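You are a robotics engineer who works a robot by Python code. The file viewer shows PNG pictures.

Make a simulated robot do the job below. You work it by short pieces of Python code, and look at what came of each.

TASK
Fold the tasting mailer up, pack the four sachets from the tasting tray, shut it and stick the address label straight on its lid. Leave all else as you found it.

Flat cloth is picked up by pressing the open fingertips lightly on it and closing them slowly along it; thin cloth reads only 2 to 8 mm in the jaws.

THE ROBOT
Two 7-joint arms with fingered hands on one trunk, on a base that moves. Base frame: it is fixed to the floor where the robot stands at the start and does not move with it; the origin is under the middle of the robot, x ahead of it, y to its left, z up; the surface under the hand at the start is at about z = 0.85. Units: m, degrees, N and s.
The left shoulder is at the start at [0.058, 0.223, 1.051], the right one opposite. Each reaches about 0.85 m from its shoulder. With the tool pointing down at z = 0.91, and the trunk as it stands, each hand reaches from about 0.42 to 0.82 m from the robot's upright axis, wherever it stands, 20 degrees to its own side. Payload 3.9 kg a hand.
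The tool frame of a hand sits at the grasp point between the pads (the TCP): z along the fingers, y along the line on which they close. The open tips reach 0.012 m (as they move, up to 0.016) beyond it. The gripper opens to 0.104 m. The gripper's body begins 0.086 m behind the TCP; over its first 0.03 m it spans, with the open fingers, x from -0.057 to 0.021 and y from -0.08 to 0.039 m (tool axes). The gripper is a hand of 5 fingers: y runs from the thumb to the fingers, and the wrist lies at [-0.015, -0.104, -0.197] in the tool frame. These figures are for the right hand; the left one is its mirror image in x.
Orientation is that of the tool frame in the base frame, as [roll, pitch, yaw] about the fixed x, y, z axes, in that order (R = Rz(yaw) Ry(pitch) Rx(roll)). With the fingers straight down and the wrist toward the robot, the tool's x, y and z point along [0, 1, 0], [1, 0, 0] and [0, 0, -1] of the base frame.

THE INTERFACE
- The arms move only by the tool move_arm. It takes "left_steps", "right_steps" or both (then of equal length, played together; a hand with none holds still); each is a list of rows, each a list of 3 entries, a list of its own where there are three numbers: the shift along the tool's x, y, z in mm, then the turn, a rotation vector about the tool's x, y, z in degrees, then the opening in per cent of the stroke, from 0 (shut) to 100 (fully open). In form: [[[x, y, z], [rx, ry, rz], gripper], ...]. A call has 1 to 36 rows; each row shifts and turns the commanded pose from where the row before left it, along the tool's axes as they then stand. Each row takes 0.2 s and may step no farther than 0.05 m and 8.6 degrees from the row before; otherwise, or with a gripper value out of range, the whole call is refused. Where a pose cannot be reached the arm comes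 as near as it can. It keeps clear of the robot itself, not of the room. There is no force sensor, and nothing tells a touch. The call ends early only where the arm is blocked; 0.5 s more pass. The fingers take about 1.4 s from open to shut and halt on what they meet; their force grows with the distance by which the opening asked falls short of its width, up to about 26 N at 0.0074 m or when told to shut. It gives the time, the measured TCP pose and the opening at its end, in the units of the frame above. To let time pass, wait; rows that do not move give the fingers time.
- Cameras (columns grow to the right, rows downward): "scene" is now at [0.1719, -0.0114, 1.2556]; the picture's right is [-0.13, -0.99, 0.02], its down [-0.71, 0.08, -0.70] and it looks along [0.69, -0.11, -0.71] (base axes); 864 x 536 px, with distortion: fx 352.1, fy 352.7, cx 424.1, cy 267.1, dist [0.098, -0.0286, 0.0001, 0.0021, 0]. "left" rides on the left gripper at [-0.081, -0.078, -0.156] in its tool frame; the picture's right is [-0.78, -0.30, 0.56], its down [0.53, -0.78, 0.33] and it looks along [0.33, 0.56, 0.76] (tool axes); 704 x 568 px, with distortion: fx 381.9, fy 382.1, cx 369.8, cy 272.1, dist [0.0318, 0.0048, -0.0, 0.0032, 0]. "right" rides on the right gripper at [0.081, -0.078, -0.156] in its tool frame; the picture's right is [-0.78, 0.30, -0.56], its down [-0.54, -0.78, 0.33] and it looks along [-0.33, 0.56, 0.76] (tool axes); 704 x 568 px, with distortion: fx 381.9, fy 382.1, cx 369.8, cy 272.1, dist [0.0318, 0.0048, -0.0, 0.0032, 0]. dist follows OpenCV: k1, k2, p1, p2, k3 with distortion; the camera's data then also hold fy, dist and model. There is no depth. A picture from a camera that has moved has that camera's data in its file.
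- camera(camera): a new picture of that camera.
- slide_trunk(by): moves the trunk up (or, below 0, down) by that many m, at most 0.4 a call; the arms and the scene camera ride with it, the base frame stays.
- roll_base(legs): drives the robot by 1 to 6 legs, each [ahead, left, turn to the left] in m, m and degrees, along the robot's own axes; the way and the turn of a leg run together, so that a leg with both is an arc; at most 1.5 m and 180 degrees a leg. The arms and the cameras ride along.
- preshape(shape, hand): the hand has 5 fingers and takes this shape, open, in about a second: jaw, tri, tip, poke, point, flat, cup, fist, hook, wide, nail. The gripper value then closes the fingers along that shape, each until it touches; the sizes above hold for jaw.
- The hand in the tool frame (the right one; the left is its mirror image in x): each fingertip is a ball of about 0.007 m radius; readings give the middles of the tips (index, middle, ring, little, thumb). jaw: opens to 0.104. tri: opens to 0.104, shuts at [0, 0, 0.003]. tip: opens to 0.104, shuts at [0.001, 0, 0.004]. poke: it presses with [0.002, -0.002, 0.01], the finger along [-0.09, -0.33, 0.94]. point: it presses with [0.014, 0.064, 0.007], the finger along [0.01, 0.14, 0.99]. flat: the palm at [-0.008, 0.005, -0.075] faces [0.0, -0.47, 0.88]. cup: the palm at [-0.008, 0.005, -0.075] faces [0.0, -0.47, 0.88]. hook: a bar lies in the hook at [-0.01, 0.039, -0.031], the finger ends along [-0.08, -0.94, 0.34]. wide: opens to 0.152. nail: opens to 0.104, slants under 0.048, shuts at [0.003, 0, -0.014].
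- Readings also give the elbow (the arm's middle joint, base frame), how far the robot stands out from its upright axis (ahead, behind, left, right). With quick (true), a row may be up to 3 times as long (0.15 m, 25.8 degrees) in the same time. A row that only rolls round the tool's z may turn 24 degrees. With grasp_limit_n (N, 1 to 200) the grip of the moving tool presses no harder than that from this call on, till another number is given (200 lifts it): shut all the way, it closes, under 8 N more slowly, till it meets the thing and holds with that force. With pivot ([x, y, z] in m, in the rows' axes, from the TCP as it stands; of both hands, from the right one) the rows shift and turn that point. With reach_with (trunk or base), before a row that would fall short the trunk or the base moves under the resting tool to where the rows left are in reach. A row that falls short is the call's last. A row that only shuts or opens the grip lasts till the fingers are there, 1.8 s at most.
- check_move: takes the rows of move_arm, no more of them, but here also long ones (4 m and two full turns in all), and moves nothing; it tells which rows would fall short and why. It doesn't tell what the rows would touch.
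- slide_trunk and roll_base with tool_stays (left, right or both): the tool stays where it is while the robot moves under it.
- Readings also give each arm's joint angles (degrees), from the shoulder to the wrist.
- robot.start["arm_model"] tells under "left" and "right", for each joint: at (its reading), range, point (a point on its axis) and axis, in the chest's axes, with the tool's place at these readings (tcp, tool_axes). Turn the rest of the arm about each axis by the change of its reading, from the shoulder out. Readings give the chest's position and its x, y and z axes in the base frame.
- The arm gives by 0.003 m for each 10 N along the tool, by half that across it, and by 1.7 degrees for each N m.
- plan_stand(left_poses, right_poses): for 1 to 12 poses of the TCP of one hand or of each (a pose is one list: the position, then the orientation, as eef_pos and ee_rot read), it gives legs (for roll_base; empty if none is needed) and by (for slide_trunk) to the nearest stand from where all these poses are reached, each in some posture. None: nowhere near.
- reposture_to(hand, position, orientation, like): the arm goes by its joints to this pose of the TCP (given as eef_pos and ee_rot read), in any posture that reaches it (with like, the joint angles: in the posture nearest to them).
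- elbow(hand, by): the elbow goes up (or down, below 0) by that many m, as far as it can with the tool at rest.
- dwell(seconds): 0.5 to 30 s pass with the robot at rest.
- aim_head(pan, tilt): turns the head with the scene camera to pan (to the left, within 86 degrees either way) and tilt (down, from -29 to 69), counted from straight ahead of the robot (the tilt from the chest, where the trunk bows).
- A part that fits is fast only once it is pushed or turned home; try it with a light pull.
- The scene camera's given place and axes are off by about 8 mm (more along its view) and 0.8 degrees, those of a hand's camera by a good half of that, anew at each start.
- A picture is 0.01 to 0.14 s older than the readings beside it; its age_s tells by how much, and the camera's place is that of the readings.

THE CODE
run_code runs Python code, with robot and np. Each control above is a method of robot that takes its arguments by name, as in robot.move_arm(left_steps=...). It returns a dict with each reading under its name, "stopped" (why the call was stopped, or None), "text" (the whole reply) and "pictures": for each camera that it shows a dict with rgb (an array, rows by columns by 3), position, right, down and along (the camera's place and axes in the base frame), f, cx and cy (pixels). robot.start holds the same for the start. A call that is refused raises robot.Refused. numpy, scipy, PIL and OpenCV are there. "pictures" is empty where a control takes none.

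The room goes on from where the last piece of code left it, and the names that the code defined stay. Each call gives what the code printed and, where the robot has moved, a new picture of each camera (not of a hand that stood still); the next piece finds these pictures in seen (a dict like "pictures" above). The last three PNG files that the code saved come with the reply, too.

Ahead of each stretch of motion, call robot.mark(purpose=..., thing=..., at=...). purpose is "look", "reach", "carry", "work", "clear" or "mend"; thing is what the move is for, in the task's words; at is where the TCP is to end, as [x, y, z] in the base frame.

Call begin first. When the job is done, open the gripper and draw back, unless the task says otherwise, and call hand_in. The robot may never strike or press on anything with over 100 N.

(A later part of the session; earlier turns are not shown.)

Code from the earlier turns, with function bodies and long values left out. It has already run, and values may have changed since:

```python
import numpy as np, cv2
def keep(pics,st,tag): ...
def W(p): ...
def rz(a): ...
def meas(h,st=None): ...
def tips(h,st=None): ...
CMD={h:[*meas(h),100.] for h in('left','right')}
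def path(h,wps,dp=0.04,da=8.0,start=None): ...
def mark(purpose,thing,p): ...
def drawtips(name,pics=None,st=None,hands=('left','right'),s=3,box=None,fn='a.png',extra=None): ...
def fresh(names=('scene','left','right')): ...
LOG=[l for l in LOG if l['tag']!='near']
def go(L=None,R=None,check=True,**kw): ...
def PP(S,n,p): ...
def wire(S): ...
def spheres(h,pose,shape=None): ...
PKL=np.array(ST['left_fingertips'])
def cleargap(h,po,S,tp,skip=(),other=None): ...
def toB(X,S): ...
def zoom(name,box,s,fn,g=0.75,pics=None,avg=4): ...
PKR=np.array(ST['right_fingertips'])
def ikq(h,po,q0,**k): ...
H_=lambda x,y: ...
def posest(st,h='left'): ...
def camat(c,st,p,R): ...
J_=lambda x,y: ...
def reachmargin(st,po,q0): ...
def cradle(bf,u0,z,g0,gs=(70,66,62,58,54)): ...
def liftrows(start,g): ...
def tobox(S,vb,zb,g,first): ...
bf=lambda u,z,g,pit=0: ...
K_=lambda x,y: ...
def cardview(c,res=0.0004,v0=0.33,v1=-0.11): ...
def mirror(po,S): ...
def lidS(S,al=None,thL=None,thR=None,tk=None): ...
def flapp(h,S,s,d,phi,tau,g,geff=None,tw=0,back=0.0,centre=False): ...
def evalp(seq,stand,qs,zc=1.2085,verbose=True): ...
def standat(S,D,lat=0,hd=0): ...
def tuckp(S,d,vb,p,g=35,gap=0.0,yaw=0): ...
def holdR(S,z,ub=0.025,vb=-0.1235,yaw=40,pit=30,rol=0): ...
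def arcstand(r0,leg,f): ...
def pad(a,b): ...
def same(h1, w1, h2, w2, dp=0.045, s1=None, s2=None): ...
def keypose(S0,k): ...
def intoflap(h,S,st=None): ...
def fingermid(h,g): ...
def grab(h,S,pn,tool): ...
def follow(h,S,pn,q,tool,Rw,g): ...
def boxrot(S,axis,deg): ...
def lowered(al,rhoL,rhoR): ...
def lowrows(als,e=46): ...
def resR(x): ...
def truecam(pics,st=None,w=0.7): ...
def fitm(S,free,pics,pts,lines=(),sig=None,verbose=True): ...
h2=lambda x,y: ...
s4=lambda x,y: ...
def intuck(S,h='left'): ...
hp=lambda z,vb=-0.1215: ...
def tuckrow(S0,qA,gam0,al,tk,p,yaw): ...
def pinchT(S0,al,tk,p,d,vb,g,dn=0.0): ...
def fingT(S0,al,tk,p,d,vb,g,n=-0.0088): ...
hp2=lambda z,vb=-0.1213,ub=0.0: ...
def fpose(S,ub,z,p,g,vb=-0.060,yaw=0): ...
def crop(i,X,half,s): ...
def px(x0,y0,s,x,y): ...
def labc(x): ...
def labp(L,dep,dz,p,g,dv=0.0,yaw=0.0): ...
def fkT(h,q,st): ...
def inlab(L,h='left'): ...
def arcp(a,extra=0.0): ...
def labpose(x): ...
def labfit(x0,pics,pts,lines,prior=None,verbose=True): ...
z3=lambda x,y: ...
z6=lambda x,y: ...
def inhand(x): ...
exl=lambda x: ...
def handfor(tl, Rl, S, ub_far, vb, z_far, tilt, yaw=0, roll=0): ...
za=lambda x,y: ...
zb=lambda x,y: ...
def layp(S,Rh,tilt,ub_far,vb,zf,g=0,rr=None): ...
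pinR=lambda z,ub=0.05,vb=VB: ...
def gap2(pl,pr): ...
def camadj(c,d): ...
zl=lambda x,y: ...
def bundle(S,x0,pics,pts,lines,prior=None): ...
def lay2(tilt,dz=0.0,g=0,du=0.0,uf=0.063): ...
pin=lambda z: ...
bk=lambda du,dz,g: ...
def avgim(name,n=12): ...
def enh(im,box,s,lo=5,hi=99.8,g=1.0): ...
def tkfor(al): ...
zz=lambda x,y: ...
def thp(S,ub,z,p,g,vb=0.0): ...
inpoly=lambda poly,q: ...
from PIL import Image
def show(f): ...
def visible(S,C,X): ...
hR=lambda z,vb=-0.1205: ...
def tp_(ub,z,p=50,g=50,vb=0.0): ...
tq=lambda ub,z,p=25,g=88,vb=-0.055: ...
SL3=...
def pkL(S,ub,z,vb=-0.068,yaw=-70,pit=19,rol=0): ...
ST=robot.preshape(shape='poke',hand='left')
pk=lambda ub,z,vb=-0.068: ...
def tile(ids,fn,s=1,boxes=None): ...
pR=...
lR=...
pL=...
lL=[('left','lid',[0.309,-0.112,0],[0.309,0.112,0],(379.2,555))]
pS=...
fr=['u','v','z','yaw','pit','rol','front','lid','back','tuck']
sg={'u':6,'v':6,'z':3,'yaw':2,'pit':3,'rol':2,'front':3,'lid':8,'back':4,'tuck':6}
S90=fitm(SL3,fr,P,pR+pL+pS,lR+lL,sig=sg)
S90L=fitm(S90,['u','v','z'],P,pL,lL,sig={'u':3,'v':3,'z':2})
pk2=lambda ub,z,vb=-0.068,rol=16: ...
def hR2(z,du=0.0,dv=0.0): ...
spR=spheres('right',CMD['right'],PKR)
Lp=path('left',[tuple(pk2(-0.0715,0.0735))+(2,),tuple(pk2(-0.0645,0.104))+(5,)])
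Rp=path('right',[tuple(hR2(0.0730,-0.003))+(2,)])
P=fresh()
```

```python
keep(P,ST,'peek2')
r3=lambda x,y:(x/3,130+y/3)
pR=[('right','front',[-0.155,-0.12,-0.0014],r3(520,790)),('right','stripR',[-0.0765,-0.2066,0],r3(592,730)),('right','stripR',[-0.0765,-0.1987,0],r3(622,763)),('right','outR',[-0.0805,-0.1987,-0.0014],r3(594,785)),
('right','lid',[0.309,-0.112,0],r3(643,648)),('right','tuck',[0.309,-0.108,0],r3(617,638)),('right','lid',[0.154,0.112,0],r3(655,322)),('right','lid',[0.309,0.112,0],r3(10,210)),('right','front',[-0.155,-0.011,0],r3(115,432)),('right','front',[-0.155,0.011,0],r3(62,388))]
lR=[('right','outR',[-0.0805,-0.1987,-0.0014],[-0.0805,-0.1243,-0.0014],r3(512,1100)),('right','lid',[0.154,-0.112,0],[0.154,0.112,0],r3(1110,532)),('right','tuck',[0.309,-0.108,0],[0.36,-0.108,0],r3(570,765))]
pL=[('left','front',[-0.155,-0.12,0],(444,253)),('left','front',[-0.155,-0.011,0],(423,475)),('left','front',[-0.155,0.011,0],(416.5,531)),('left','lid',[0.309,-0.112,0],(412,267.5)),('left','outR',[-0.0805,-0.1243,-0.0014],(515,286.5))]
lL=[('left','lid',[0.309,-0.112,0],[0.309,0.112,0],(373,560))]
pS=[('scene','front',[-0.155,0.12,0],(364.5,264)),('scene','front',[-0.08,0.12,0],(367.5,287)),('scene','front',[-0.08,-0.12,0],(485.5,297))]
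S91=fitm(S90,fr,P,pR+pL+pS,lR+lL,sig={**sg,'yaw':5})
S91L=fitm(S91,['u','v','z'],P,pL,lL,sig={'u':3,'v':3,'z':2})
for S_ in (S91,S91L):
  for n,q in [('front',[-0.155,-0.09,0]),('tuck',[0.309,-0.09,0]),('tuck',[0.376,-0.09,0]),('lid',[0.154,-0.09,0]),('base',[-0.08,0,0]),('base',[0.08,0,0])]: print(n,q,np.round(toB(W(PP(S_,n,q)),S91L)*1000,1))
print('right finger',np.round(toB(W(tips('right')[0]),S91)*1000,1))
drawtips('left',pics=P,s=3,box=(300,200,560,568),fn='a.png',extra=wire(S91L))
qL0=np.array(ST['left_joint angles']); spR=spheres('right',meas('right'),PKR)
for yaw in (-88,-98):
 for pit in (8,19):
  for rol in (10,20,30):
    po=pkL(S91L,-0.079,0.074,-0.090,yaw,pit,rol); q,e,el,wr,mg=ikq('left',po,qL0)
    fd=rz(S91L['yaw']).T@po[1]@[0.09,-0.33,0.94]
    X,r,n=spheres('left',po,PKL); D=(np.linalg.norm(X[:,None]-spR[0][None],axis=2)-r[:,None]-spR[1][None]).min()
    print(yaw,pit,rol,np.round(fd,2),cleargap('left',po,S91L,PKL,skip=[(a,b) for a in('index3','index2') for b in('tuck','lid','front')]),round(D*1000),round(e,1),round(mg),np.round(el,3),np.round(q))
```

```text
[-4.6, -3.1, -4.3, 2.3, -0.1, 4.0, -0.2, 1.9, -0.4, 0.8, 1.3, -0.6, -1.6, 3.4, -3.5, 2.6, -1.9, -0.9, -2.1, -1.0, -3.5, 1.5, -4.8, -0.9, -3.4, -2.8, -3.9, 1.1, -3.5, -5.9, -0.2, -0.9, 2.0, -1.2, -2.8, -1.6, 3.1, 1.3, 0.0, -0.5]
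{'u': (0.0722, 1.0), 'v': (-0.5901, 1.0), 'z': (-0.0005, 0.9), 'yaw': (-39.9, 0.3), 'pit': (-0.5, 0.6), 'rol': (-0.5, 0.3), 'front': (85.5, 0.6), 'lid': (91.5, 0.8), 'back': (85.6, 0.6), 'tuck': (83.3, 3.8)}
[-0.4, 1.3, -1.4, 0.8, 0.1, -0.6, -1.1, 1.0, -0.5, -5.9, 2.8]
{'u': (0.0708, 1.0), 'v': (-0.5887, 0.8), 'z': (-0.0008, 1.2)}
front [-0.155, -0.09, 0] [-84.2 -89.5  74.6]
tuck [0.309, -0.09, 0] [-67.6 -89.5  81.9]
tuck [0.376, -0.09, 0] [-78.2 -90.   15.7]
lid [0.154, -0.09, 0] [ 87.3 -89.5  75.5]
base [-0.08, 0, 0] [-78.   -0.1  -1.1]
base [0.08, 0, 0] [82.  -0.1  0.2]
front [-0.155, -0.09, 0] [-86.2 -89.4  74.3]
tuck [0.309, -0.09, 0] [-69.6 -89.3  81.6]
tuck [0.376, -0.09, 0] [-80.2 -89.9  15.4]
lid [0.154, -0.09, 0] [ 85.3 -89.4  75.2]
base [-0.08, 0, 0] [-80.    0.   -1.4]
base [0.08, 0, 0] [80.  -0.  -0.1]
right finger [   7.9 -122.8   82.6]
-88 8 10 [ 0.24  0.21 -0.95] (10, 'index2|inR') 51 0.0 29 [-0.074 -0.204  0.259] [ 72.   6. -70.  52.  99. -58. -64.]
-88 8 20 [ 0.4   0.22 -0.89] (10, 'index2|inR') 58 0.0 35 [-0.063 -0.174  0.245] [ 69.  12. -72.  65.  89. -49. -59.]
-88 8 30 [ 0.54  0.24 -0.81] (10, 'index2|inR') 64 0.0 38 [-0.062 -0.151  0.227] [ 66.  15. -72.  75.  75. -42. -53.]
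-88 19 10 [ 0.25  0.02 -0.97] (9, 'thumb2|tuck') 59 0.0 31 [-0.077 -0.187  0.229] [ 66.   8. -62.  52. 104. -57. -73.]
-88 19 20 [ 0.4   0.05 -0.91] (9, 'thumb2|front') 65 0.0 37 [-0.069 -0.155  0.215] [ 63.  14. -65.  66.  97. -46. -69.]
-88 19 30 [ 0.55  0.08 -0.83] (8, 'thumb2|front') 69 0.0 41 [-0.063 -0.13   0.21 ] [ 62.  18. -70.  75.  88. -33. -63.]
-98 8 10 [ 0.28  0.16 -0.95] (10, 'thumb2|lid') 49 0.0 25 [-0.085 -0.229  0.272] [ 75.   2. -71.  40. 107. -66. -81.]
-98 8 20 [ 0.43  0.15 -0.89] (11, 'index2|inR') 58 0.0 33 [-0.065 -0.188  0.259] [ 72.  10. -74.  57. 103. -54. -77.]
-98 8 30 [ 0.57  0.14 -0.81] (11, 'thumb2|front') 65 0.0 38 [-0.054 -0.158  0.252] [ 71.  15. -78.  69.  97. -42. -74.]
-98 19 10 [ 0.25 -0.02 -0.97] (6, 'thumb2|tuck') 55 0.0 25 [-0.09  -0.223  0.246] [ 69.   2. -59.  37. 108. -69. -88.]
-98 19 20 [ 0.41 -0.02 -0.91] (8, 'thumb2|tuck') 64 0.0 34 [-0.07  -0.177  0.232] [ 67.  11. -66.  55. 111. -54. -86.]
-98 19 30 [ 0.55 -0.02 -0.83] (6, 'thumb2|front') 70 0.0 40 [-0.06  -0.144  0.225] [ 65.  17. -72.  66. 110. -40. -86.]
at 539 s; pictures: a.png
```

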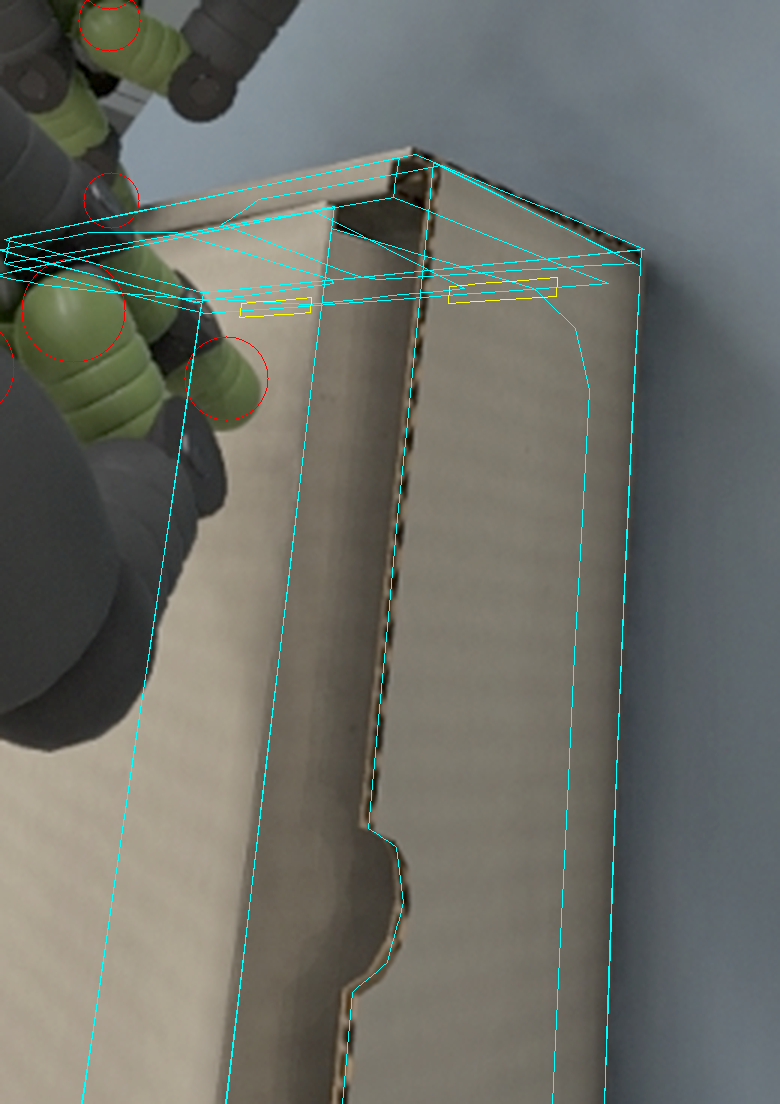

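```python
hR3=lambda z,ub=-0.035,vb=-0.1195: holdR(S91,z,ub,vb,26,46,30)
pk3=lambda ub,z,vb=-0.088,yaw=-97,pit=14,rol=18: pkL(S91L,ub,z,vb,yaw,pit,rol)
Rp=path('right',[tuple(hR3(0.091,0.004,-0.1225))+(2,),tuple(hR3(0.091))+(2,),tuple(hR3(0.0755))+(2,)])
Lp=path('left',[tuple(pk3(-0.081,0.094))+(6,)],dp=0.03)
print(len(Lp),len(Rp))
for a,b in zip(Lp,Rp): print(cleargap('left',a,S91L,PKL,other=spheres('right',b,PKR)),cleargap('right',b,S91,PKR,skip=[('index3',k) for k in('stripR','outR','inR')],other=spheres('left',a,PKL)))
mark('mend','mailer lid (open it to take the address label out)',Lp[-1][0])
go(L=Lp,R=Rp)
P=fresh()
print('L finger',np.round(toB(W(tips('left')[0]),S91L)*1000,1),'R finger',np.round(toB(W(tips('right')[0]),S91)*1000,1))
drawtips('left',pics=P,s=2,fn='a.png',extra=wire(S91L))
drawtips('right',pics=P,s=3,box=(50,130,450,500),fn='b.png',extra=wire(S91))
```

```text
6 6
(12, 'index3|lid') (2, 'index3|dustR')
(10, 'index3|lid') (7, 'index3|lid')
(9, 'index3|lid') (5, 'index3|lid')
(9, 'index3|lid') (4, 'index3|lid')
(8, 'index3|lid') (-1, 'index3|dustR')
(7, 'index3|tuck') (-5, 'index3|earFR')
t 541.2
left poke p [-0.0467 -0.6052  0.096 ] err mm [-0.6 -0.8 -1.4] rot [-0.1  0.1 -0.2] w 0.0 elbow [-0.07 -0.18  0.24] q [67.6, 9.2, -61.9, 57.6, 98.9, -59.4, -76.3]
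   tips tool [[-2.5, 0.5, 2.8], [9.3, -4.6, -46.6], [26.0, -7.4, -54.4], [36.9, -9.5, -61.7], [-6.3, -3.1, -40.8]]
   tips bench [[-48.7, -605.0, 92.8], [-38.8, -590.1, 140.6], [-25.4, -595.9, 152.1], [-16.5, -598.7, 161.6], [-50.7, -583.3, 130.9]]
right poke p [-0.0358 -0.6639  0.0829] err mm [-3.  -1.1  6.7] rot [-0.5  0.   0.2] w 0.0001 elbow [-0.54 -0.64  0.13] q [33.2, 32.0, -34.5, 77.7, 122.5, -22.4, -60.0]
   tips tool [[1.9, 1.0, 3.7], [-8.6, -3.6, -46.6], [-25.1, -7.0, -54.8], [-36.8, -9.7, -62.5], [5.8, -2.7, -40.8]]
   tips bench [[-32.7, -661.1, 82.1], [-71.1, -686.8, 105.0], [-77.0, -704.3, 101.6], [-82.8, -717.2, 100.1], [-68.2, -671.7, 107.2]]
L finger [-81.2 -89.1  92.8] R finger [ -34.9 -121.7   82.1]
at 541 s; pictures: scene, right, left, a.png, b.png
```

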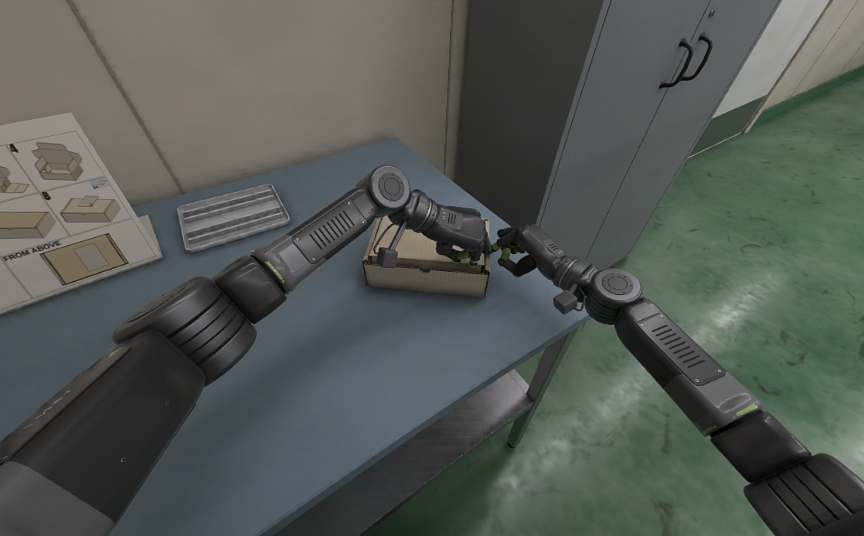

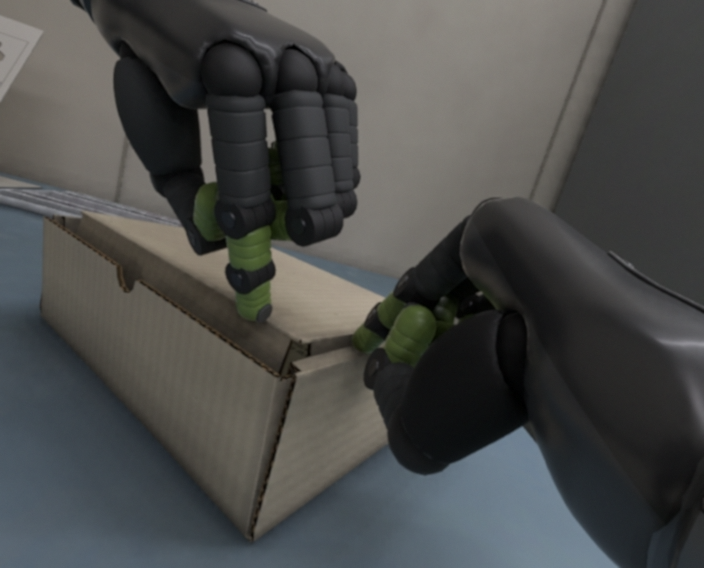

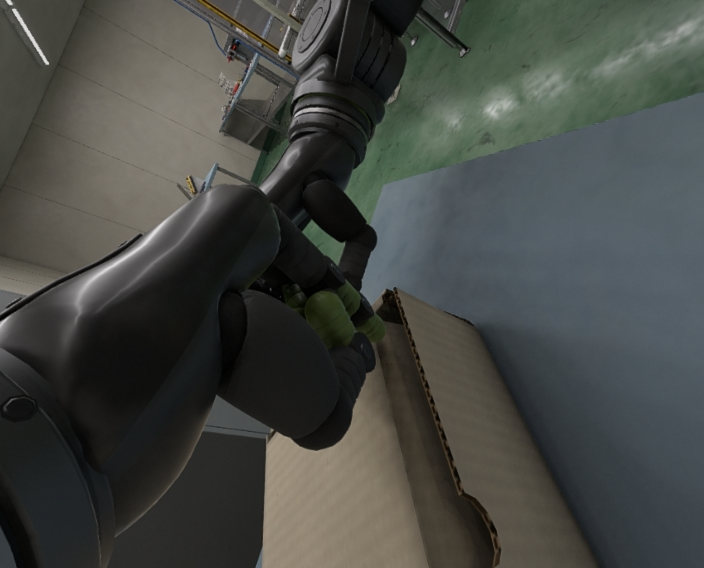

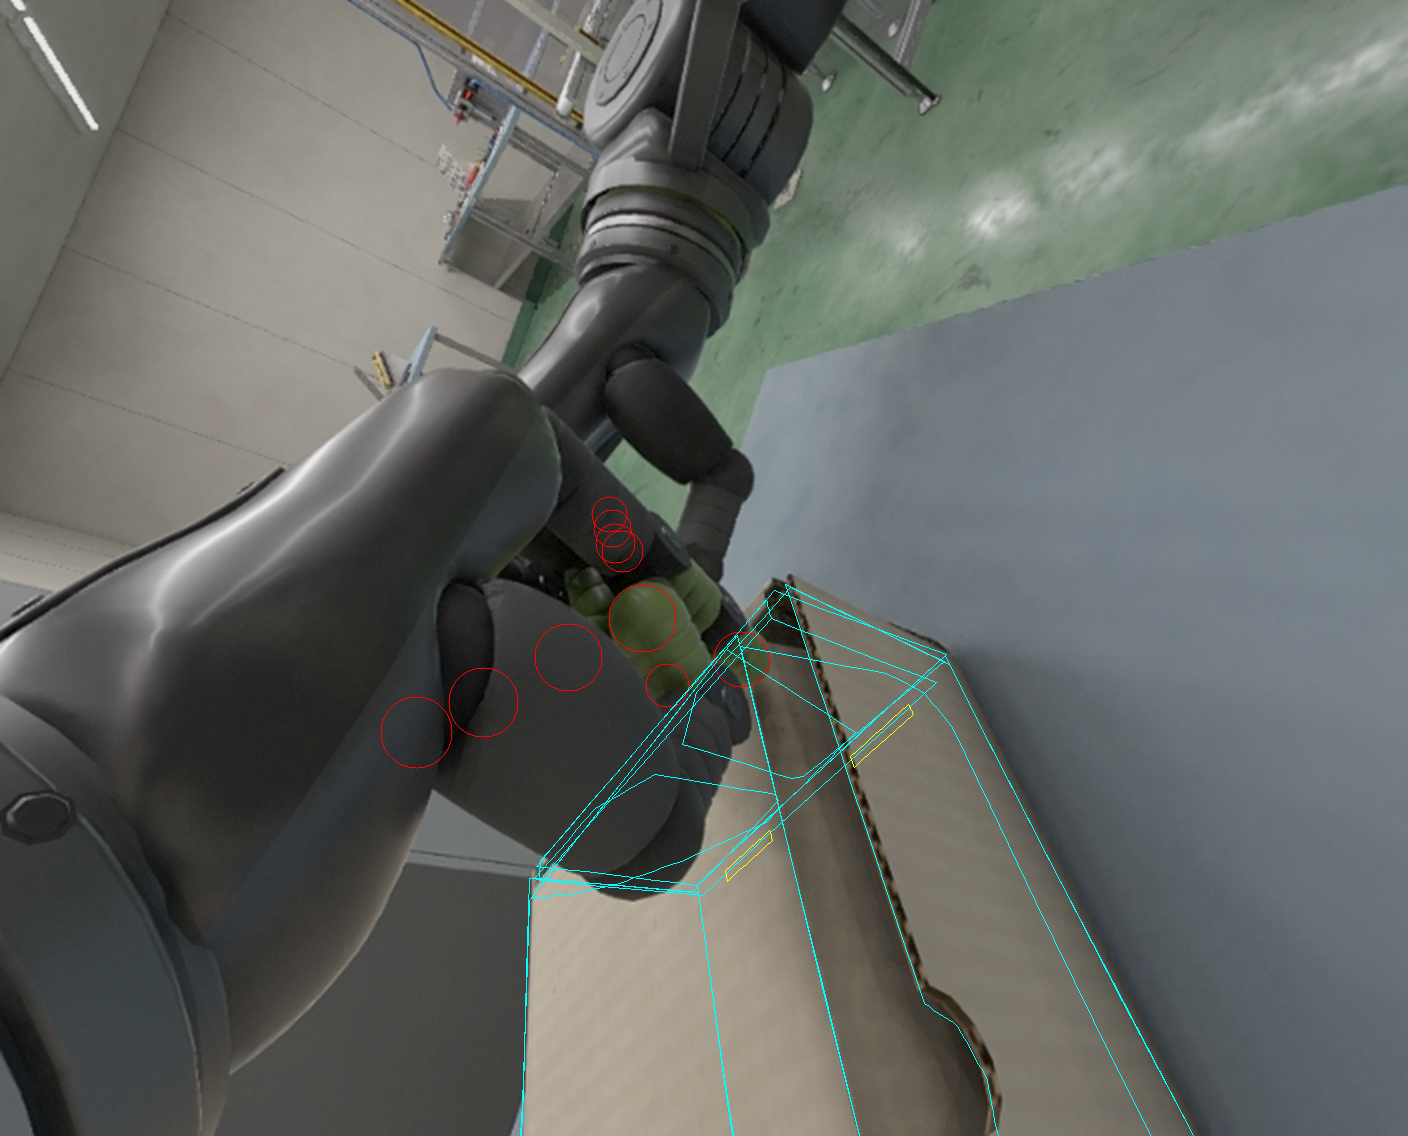

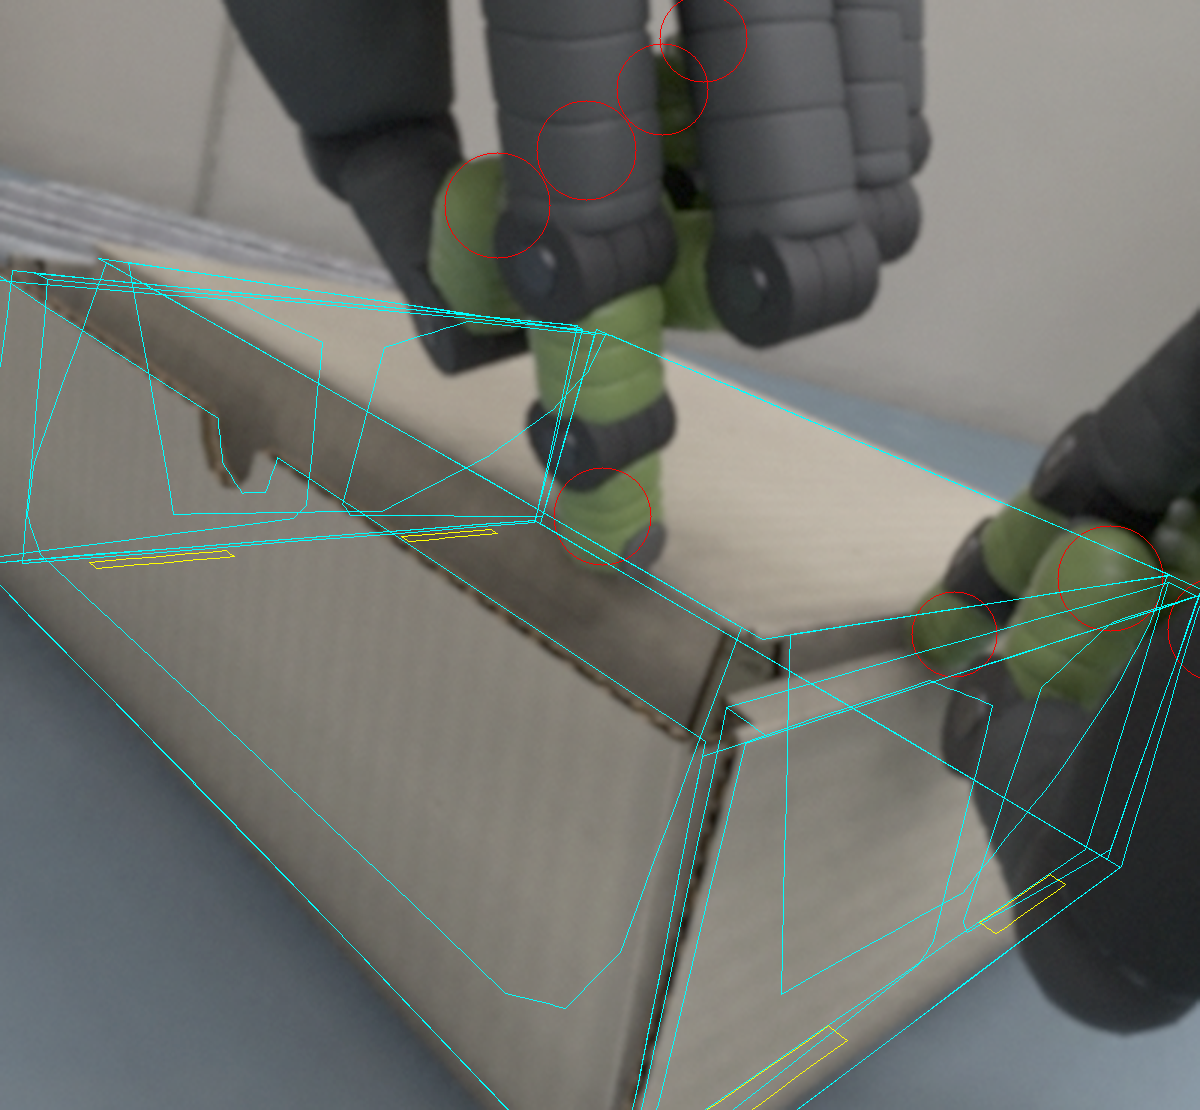

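```python
Lp=path('left',[tuple(pk3(-0.0825,0.083))+(1,),tuple(pk3(-0.0820,0.0715))+(2,)])
go(L=Lp,quiet=True)
P0=fresh(); print('L finger',np.round(toB(W(tips('left')[0]),S91L)*1000,1))
zoom('right',(200,270,350,400),7,'a.png',pics=P0,avg=2)
Lp=path('left',[tuple(pk3(-0.0745,0.0725))+(2,),tuple(pk3(-0.0735,0.085))+(3,)])
go(L=Lp)
P=fresh(); print('L finger',np.round(toB(W(tips('left')[0]),S91L)*1000,1))
zoom('right',(200,270,350,400),7,'b.png',pics=P,avg=2)
drawtips('right',pics=P,s=2,fn='c.png',extra=wire(S91))
```

```text
L finger [-81.9 -88.1  75. ]
t 543.7
left poke p [-0.0412 -0.6084  0.0875] err mm [-0.8  0.8 -0.9] rot [ 0.   0.1 -0.1] w 0.0 elbow [-0.07 -0.19  0.24] q [67.8, 7.8, -62.4, 53.7, 100.3, -59.4, -79.1]
   tips tool [[-2.8, -0.3, 3.1], [9.3, -4.6, -46.6], [26.0, -7.4, -54.4], [36.9, -9.5, -61.7], [-6.3, -3.1, -40.8]]
   tips bench [[-42.8, -607.6, 83.7], [-33.4, -593.5, 132.2], [-20.0, -599.3, 143.7], [-11.1, -602.1, 153.2], [-45.2, -586.7, 122.5]]
right poke p [-0.0329 -0.6635  0.0827] err mm [-0.1 -0.7  6.5] rot [-0.7  0.2  0.2] w 0.0001 elbow [-0.54 -0.64  0.13] q [33.2, 31.6, -34.3, 77.2, 122.6, -22.5, -60.4]
   tips tool [[2.5, 1.8, 3.3], [-8.6, -3.6, -46.6], [-25.1, -7.0, -54.8], [-36.8, -9.7, -62.5], [5.8, -2.7, -40.8]]
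   tips bench [[-29.7, -660.4, 82.9], [-68.2, -686.5, 104.6], [-74.2, -704.0, 101.2], [-79.9, -716.9, 99.7], [-65.4, -671.4, 106.9]]
L finger [-75.  -87.4  83.7]
at 544 s; pictures: scene, left, a.png, b.png, c.png
```

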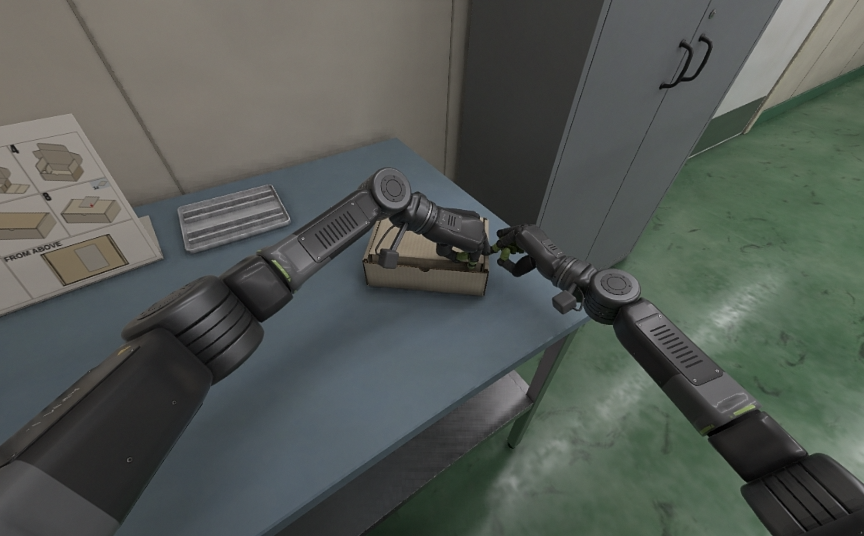

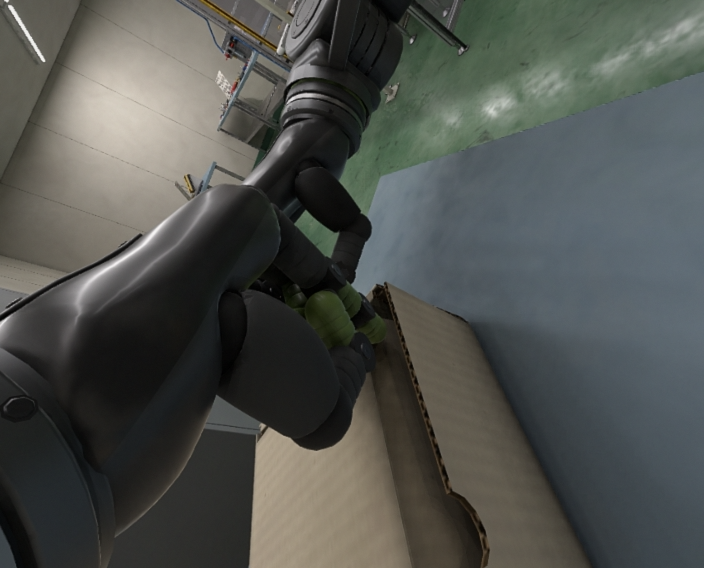

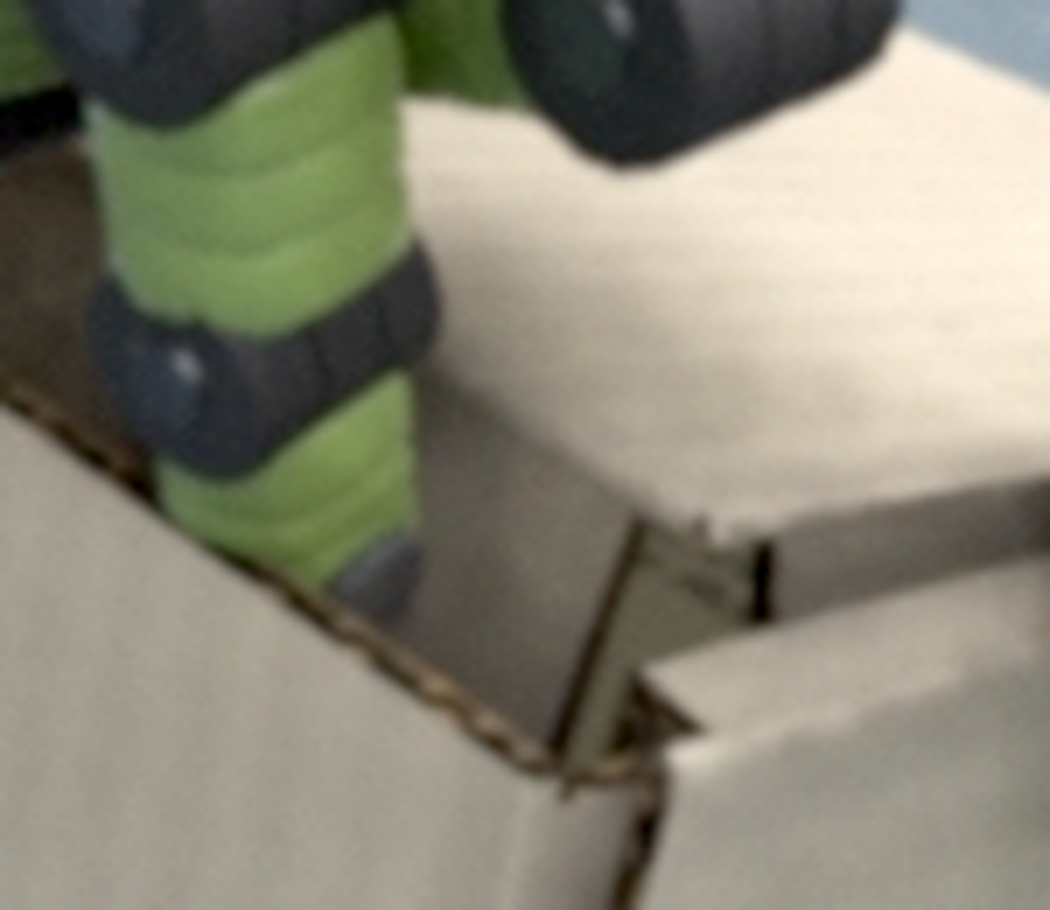

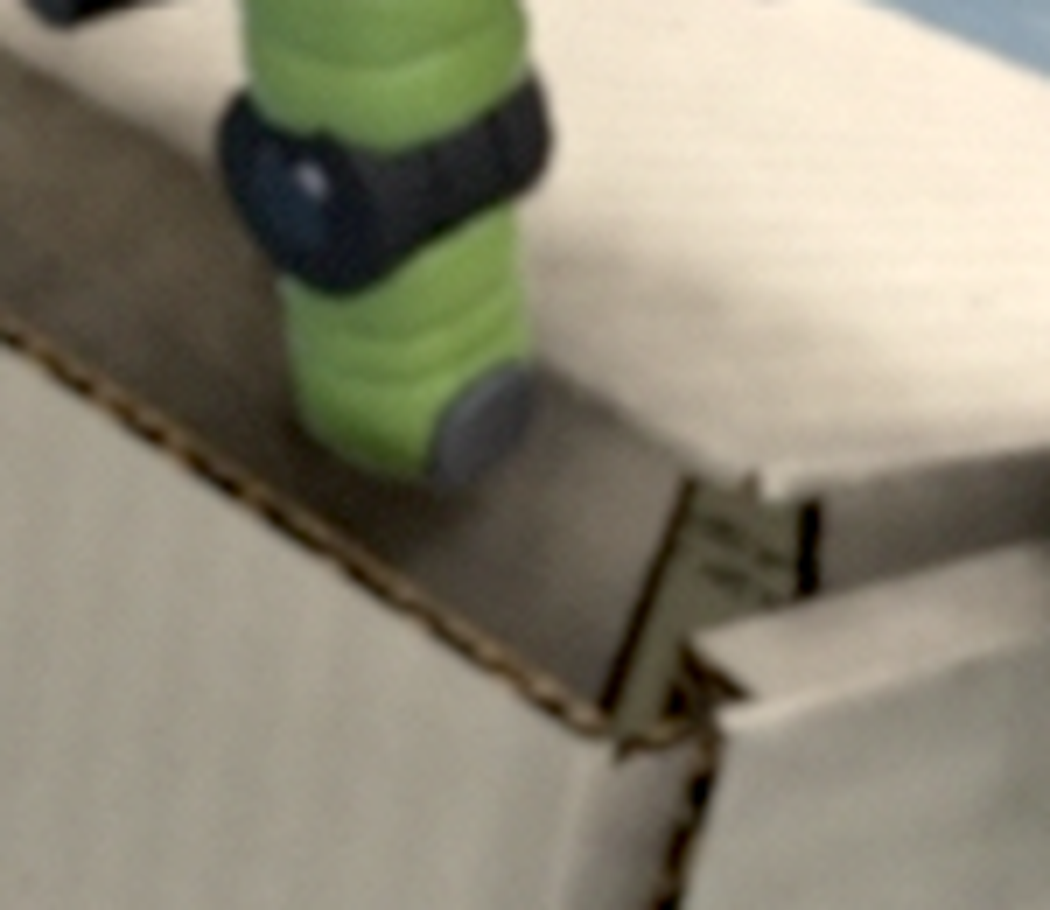

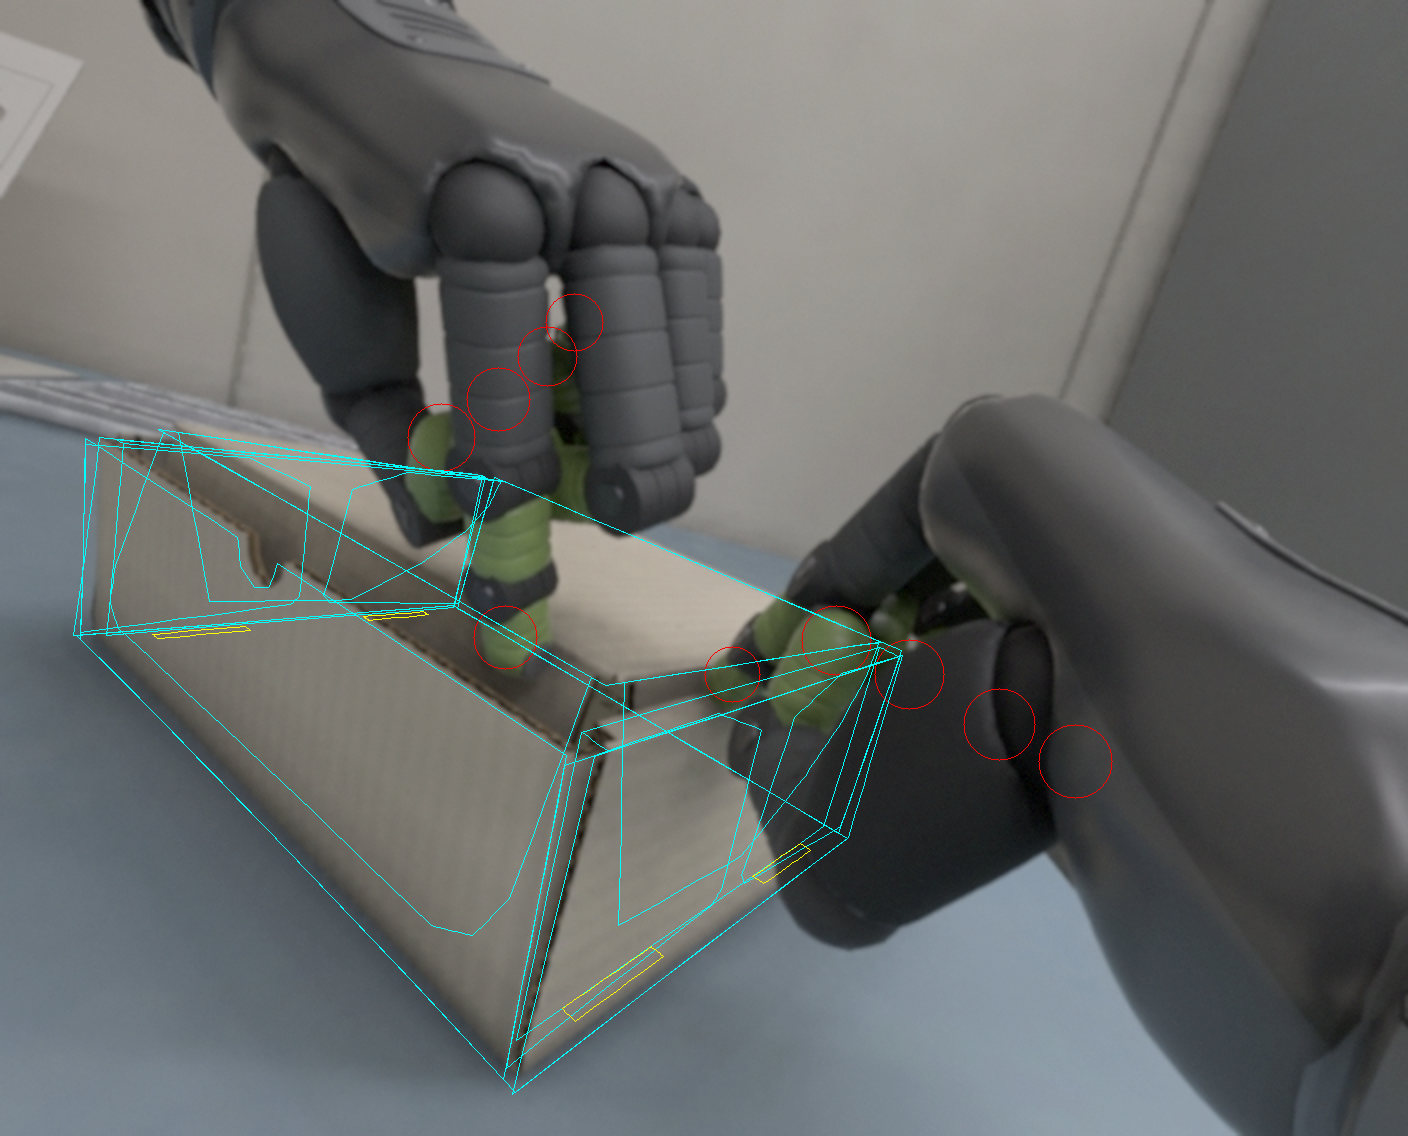

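```python
pR=[('right','front',[-0.155,-0.12,-0.0014],(200+590/7,270+735/7)),('right','stripR',[-0.0765,-0.2066,0],(200+690/7,270+640/7)),('right','outR',[-0.0805,-0.1987,-0.0014],(200+722/7,270+722/7)),
('right','lid',[0.309,-0.112,0],(200+752/7,270+485/7)),('right','tuck',[0.309,-0.108,0],(200+692/7,270+480/7)),('right','outR',[-0.0805,-0.1243,-0.0014],(260,535.5)),('right','front',[-0.08,0.12,0],(46.5,309.5)),('right','front',[-0.155,-0.011,0],(142,281.5))]
pL=[('left','front',[-0.155,-0.12,0],(386,283.5)),('left','front',[-0.155,-0.011,0],(447,490)),('left','outR',[-0.0805,-0.1243,-0.0014],(468,321))]
lL=[('left','lid',[0.309,-0.112,0],[0.309,0.112,0],(411,562)),('left','lid',[0.309,-0.112,0],[0.309,0.112,0],(381,420)),('left','lid',[0.154,-0.112,0],[0.154,0.112,0],(251,540))]
pS=[('scene','front',[-0.155,0.12,0],(364,262.5)),('scene','front',[-0.08,0.12,0],(367,285.5)),('scene','front',[-0.08,-0.12,0],(485,295.5))]
S92=fitm(S91,['u','v','yaw','front','lid','back'],P,pR+pL+pS,lL,sig={'u':6,'v':6,'yaw':2,'front':2,'lid':2,'back':1})
S92L=fitm(S92,['u','v','z'],P,pL,lL,sig={'u':3,'v':3,'z':1.5})
for n,q in [('front',[-0.155,-0.09,0]),('tuck',[0.309,-0.09,0])]: print(n,q,np.round(toB(W(PP(S92L,n,q)),S92L)*1000,1))
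print('L finger',np.round(toB(W(tips('left')[0]),S92L)*1000,1),'R finger',np.round(toB(W(tips('right')[0]),S92)*1000,1))
qL0=np.array(ST['left_joint angles']); spR=spheres('right',meas('right'),PKR)
for yaw in (-85,-95,-105):
 for pit in (5,14,24):
  for rol in (-4,2,8):
    po=pkL(S92L,-0.072,0.10,-0.088,yaw,pit,rol); q,e,el,wr,mg=ikq('left',po,qL0)
    po=pkL(S92L,-0.079,0.072,-0.088,yaw,pit,rol)
    fd=rz(S92L['yaw']).T@po[1]@[0.09,-0.33,0.94]; nd=rz(S92L['yaw']).T@po[1]@[0,0.94,0.33]
    X,r,n=spheres('left',po,PKL); D=(np.linalg.norm(X[:,None]-spR[0][None],axis=2)-r[:,None]-spR[1][None]).min()
    print(yaw,pit,rol,np.round(fd,2),'nail',round(nd[0],2),cleargap('left',po,S92L,PKL,skip=[(a,b) for a in('index3','index2') for b in('tuck','lid','front')]),round(D*1000),round(e,1),round(mg),np.round(q))
```

```text
[-1.5, -1.1, -3.7, 0.9, 0.9, 2.6, -0.1, -0.1, 1.9, -3.1, 3.6, 6.0, 0.1, 8.3, 1.4, -1.7, -1.9, 0.3, 3.4, 3.9, -2.7, -1.3, 0.2, 0.2, 2.4, -0.4, -3.0, -0.9, 2.3, 1.0, -1.4]
{'u': (0.076, 0.8), 'v': (-0.5918, 0.7), 'yaw': (-40.0, 0.3), 'front': (84.8, 0.7), 'lid': (91.7, 0.9), 'back': (85.4, 0.7)}
[-2.6, 0.1, 1.5, 1.1, -3.8, -1.7, 1.5, 0.4, -1.3]
{'u': (0.0758, 0.7), 'v': (-0.5933, 1.3), 'z': (-0.0009, 1.0)}
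front [-0.155, -0.09, 0] [-87.1 -89.4  74.1]
tuck [0.309, -0.09, 0] [-69.2 -89.3  81.7]
L finger [-81.7 -87.2  83.7] R finger [ -36.9 -120.4   82.9]
-85 5 -4 [ 0.    0.25 -0.97] nail 0.06 (8, 'thumb2|lid') 11 3.6 5 [ 83. -14. -68.   7. 108. -77. -77.]
-85 5 2 [ 0.1   0.26 -0.96] nail 0.1 (9, 'index2|inR') 14 0.0 20 [ 77.  -3. -65.  33.  98. -70. -66.]
-85 5 8 [ 0.2   0.27 -0.94] nail 0.13 (9, 'index2|inR') 17 0.0 25 [ 75.   2. -67.  46.  94. -64. -61.]
-85 14 -4 [ 0.02  0.09 -1.  ] nail 0.06 (6, 'thumb2|tuck') 17 0.4 6 [ 80. -11. -55.   8. 104. -77. -82.]
-85 14 2 [ 0.11  0.1  -0.99] nail 0.1 (8, 'thumb2|tuck') 20 0.0 23 [ 73.   0. -59.  36. 100. -68. -70.]
-85 14 8 [ 0.21  0.12 -0.97] nail 0.13 (10, 'thumb2|tuck') 23 0.0 28 [ 70.   5. -60.  48.  97. -62. -66.]
-85 24 -4 [ 0.03 -0.08 -1.  ] nail 0.06 (3, 'thumb2|tuck') 24 0.0 7 [ 76.  -9. -37.   9.  96. -78. -87.]
-85 24 2 [ 0.13 -0.07 -0.99] nail 0.1 (5, 'thumb2|tuck') 27 0.0 24 [ 68.   1. -50.  37. 103. -68. -77.]
-85 24 8 [ 0.23 -0.05 -0.97] nail 0.13 (6, 'thumb2|front') 30 0.0 29 [ 64.   6. -51.  49. 100. -61. -73.]
-95 5 -4 [ 0.05  0.24 -0.97] nail -0.11 (7, 'thumb2|lid') 8 20.7 5 [ 83. -14. -73.   7. 113. -81. -85.]
-95 5 2 [ 0.14  0.24 -0.96] nail -0.07 (8, 'thumb2|lid') 12 4.2 5 [ 83. -14. -69.   7. 108. -78. -88.]
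-95 5 8 [ 0.24  0.23 -0.94] nail -0.04 (9, 'thumb2|lid') 16 0.0 20 [ 77.  -3. -65.  33.  99. -71. -77.]
-95 14 -4 [ 0.03  0.09 -1.  ] nail -0.11 (3, 'thumb2|lid') 13 21.1 5 [ 81. -11. -66.   7. 114. -82. -89.]
-95 14 2 [ 0.13  0.08 -0.99] nail -0.07 (5, 'thumb2|lid') 17 4.6 5 [ 81. -11. -63.   7. 112. -79. -92.]
-95 14 8 [ 0.23  0.08 -0.97] nail -0.04 (7, 'thumb2|tuck') 21 0.0 21 [ 74.  -2. -58.  32. 102. -72. -83.]
-95 24 -4 [ 0.02 -0.08 -1.  ] nail -0.11 (-1, 'thumb2|lid') 19 24.1 5 [ 79.  -9. -65.   7. 123. -82. -94.]
-95 24 2 [ 0.12 -0.09 -0.99] nail -0.08 (1, 'thumb2|tuck') 23 7.6 5 [ 78.  -9. -50.   7. 109. -81. -97.]
-95 24 8 [ 0.21 -0.09 -0.97] nail -0.04 (3, 'thumb2|tuck') 27 0.0 21 [ 70.  -2. -49.  29. 105. -74. -90.]
-105 5 -4 [ 0.09  0.23 -0.97] nail -0.27 (5, 'thumb2|lid') 3 37.4 5 [ 84. -14. -84.   7. 123. -85. -92.]
-105 5 2 [ 0.18  0.21 -0.96] nail -0.24 (6, 'thumb2|lid') 7 20.8 5 [ 84. -14. -82.   7. 122. -82. -96.]
-105 5 8 [ 0.28  0.18 -0.94] nail -0.21 (7, 'thumb2|lid') 11 4.4 5 [ 84. -14. -76.   7. 116. -80. -99.]
-105 14 -4 [ 0.05  0.08 -1.  ] nail -0.28 (2, 'thumb2|lid') 10 41.4 5 [ 82. -12. -78.   7. 126. -86. -95.]
-105 14 2 [ 0.14  0.06 -0.99] nail -0.25 (3, 'thumb2|lid') 15 24.9 5 [ 82. -11. -75.   7. 123. -84. -99.]
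-105 14 8 [ 0.24  0.04 -0.97] nail -0.21 (4, 'thumb2|lid') 19 8.6 5 [  81.  -11.  -70.    7.  119.  -81. -102.]
-105 24 -4 [ 0.   -0.09 -1.  ] nail -0.28 (-3, 'thumb2|lid') 15 47.6 5 [ 79.  -9. -68.   7. 125. -88. -98.]
-105 24 2 [ 0.1  -0.11 -0.99] nail -0.25 (-2, 'thumb2|lid') 20 31.3 5 [  79.   -9.  -64.    7.  122.  -85. -102.]
-105 24 8 [ 0.19 -0.13 -0.97] nail -0.21 (0, 'thumb2|tuck') 24 15.3 5 [  78.   -9.  -60.    7.  119.  -83. -106.]
at 544 s; pictures: none, as the robot has not moved
```

```python
zoom('right',(320,300,400,380),12,'a.png',pics=P,avg=8)
zoom('scene',(470,225,530,285),16,'b.png',pics=P,avg=10)
a=LOG[181]['cam']['rgb']; print(LOG[181]['name'],LOG[181]['tag'])
Image.fromarray((255*(a/255.)**0.7).astype(np.uint8)).crop((290,200,400,300)).resize((1100,1000),Image.BICUBIC).save('c.png')
```

```text
left peek2
at 544 s; pictures: a.png, b.png, c.png
```

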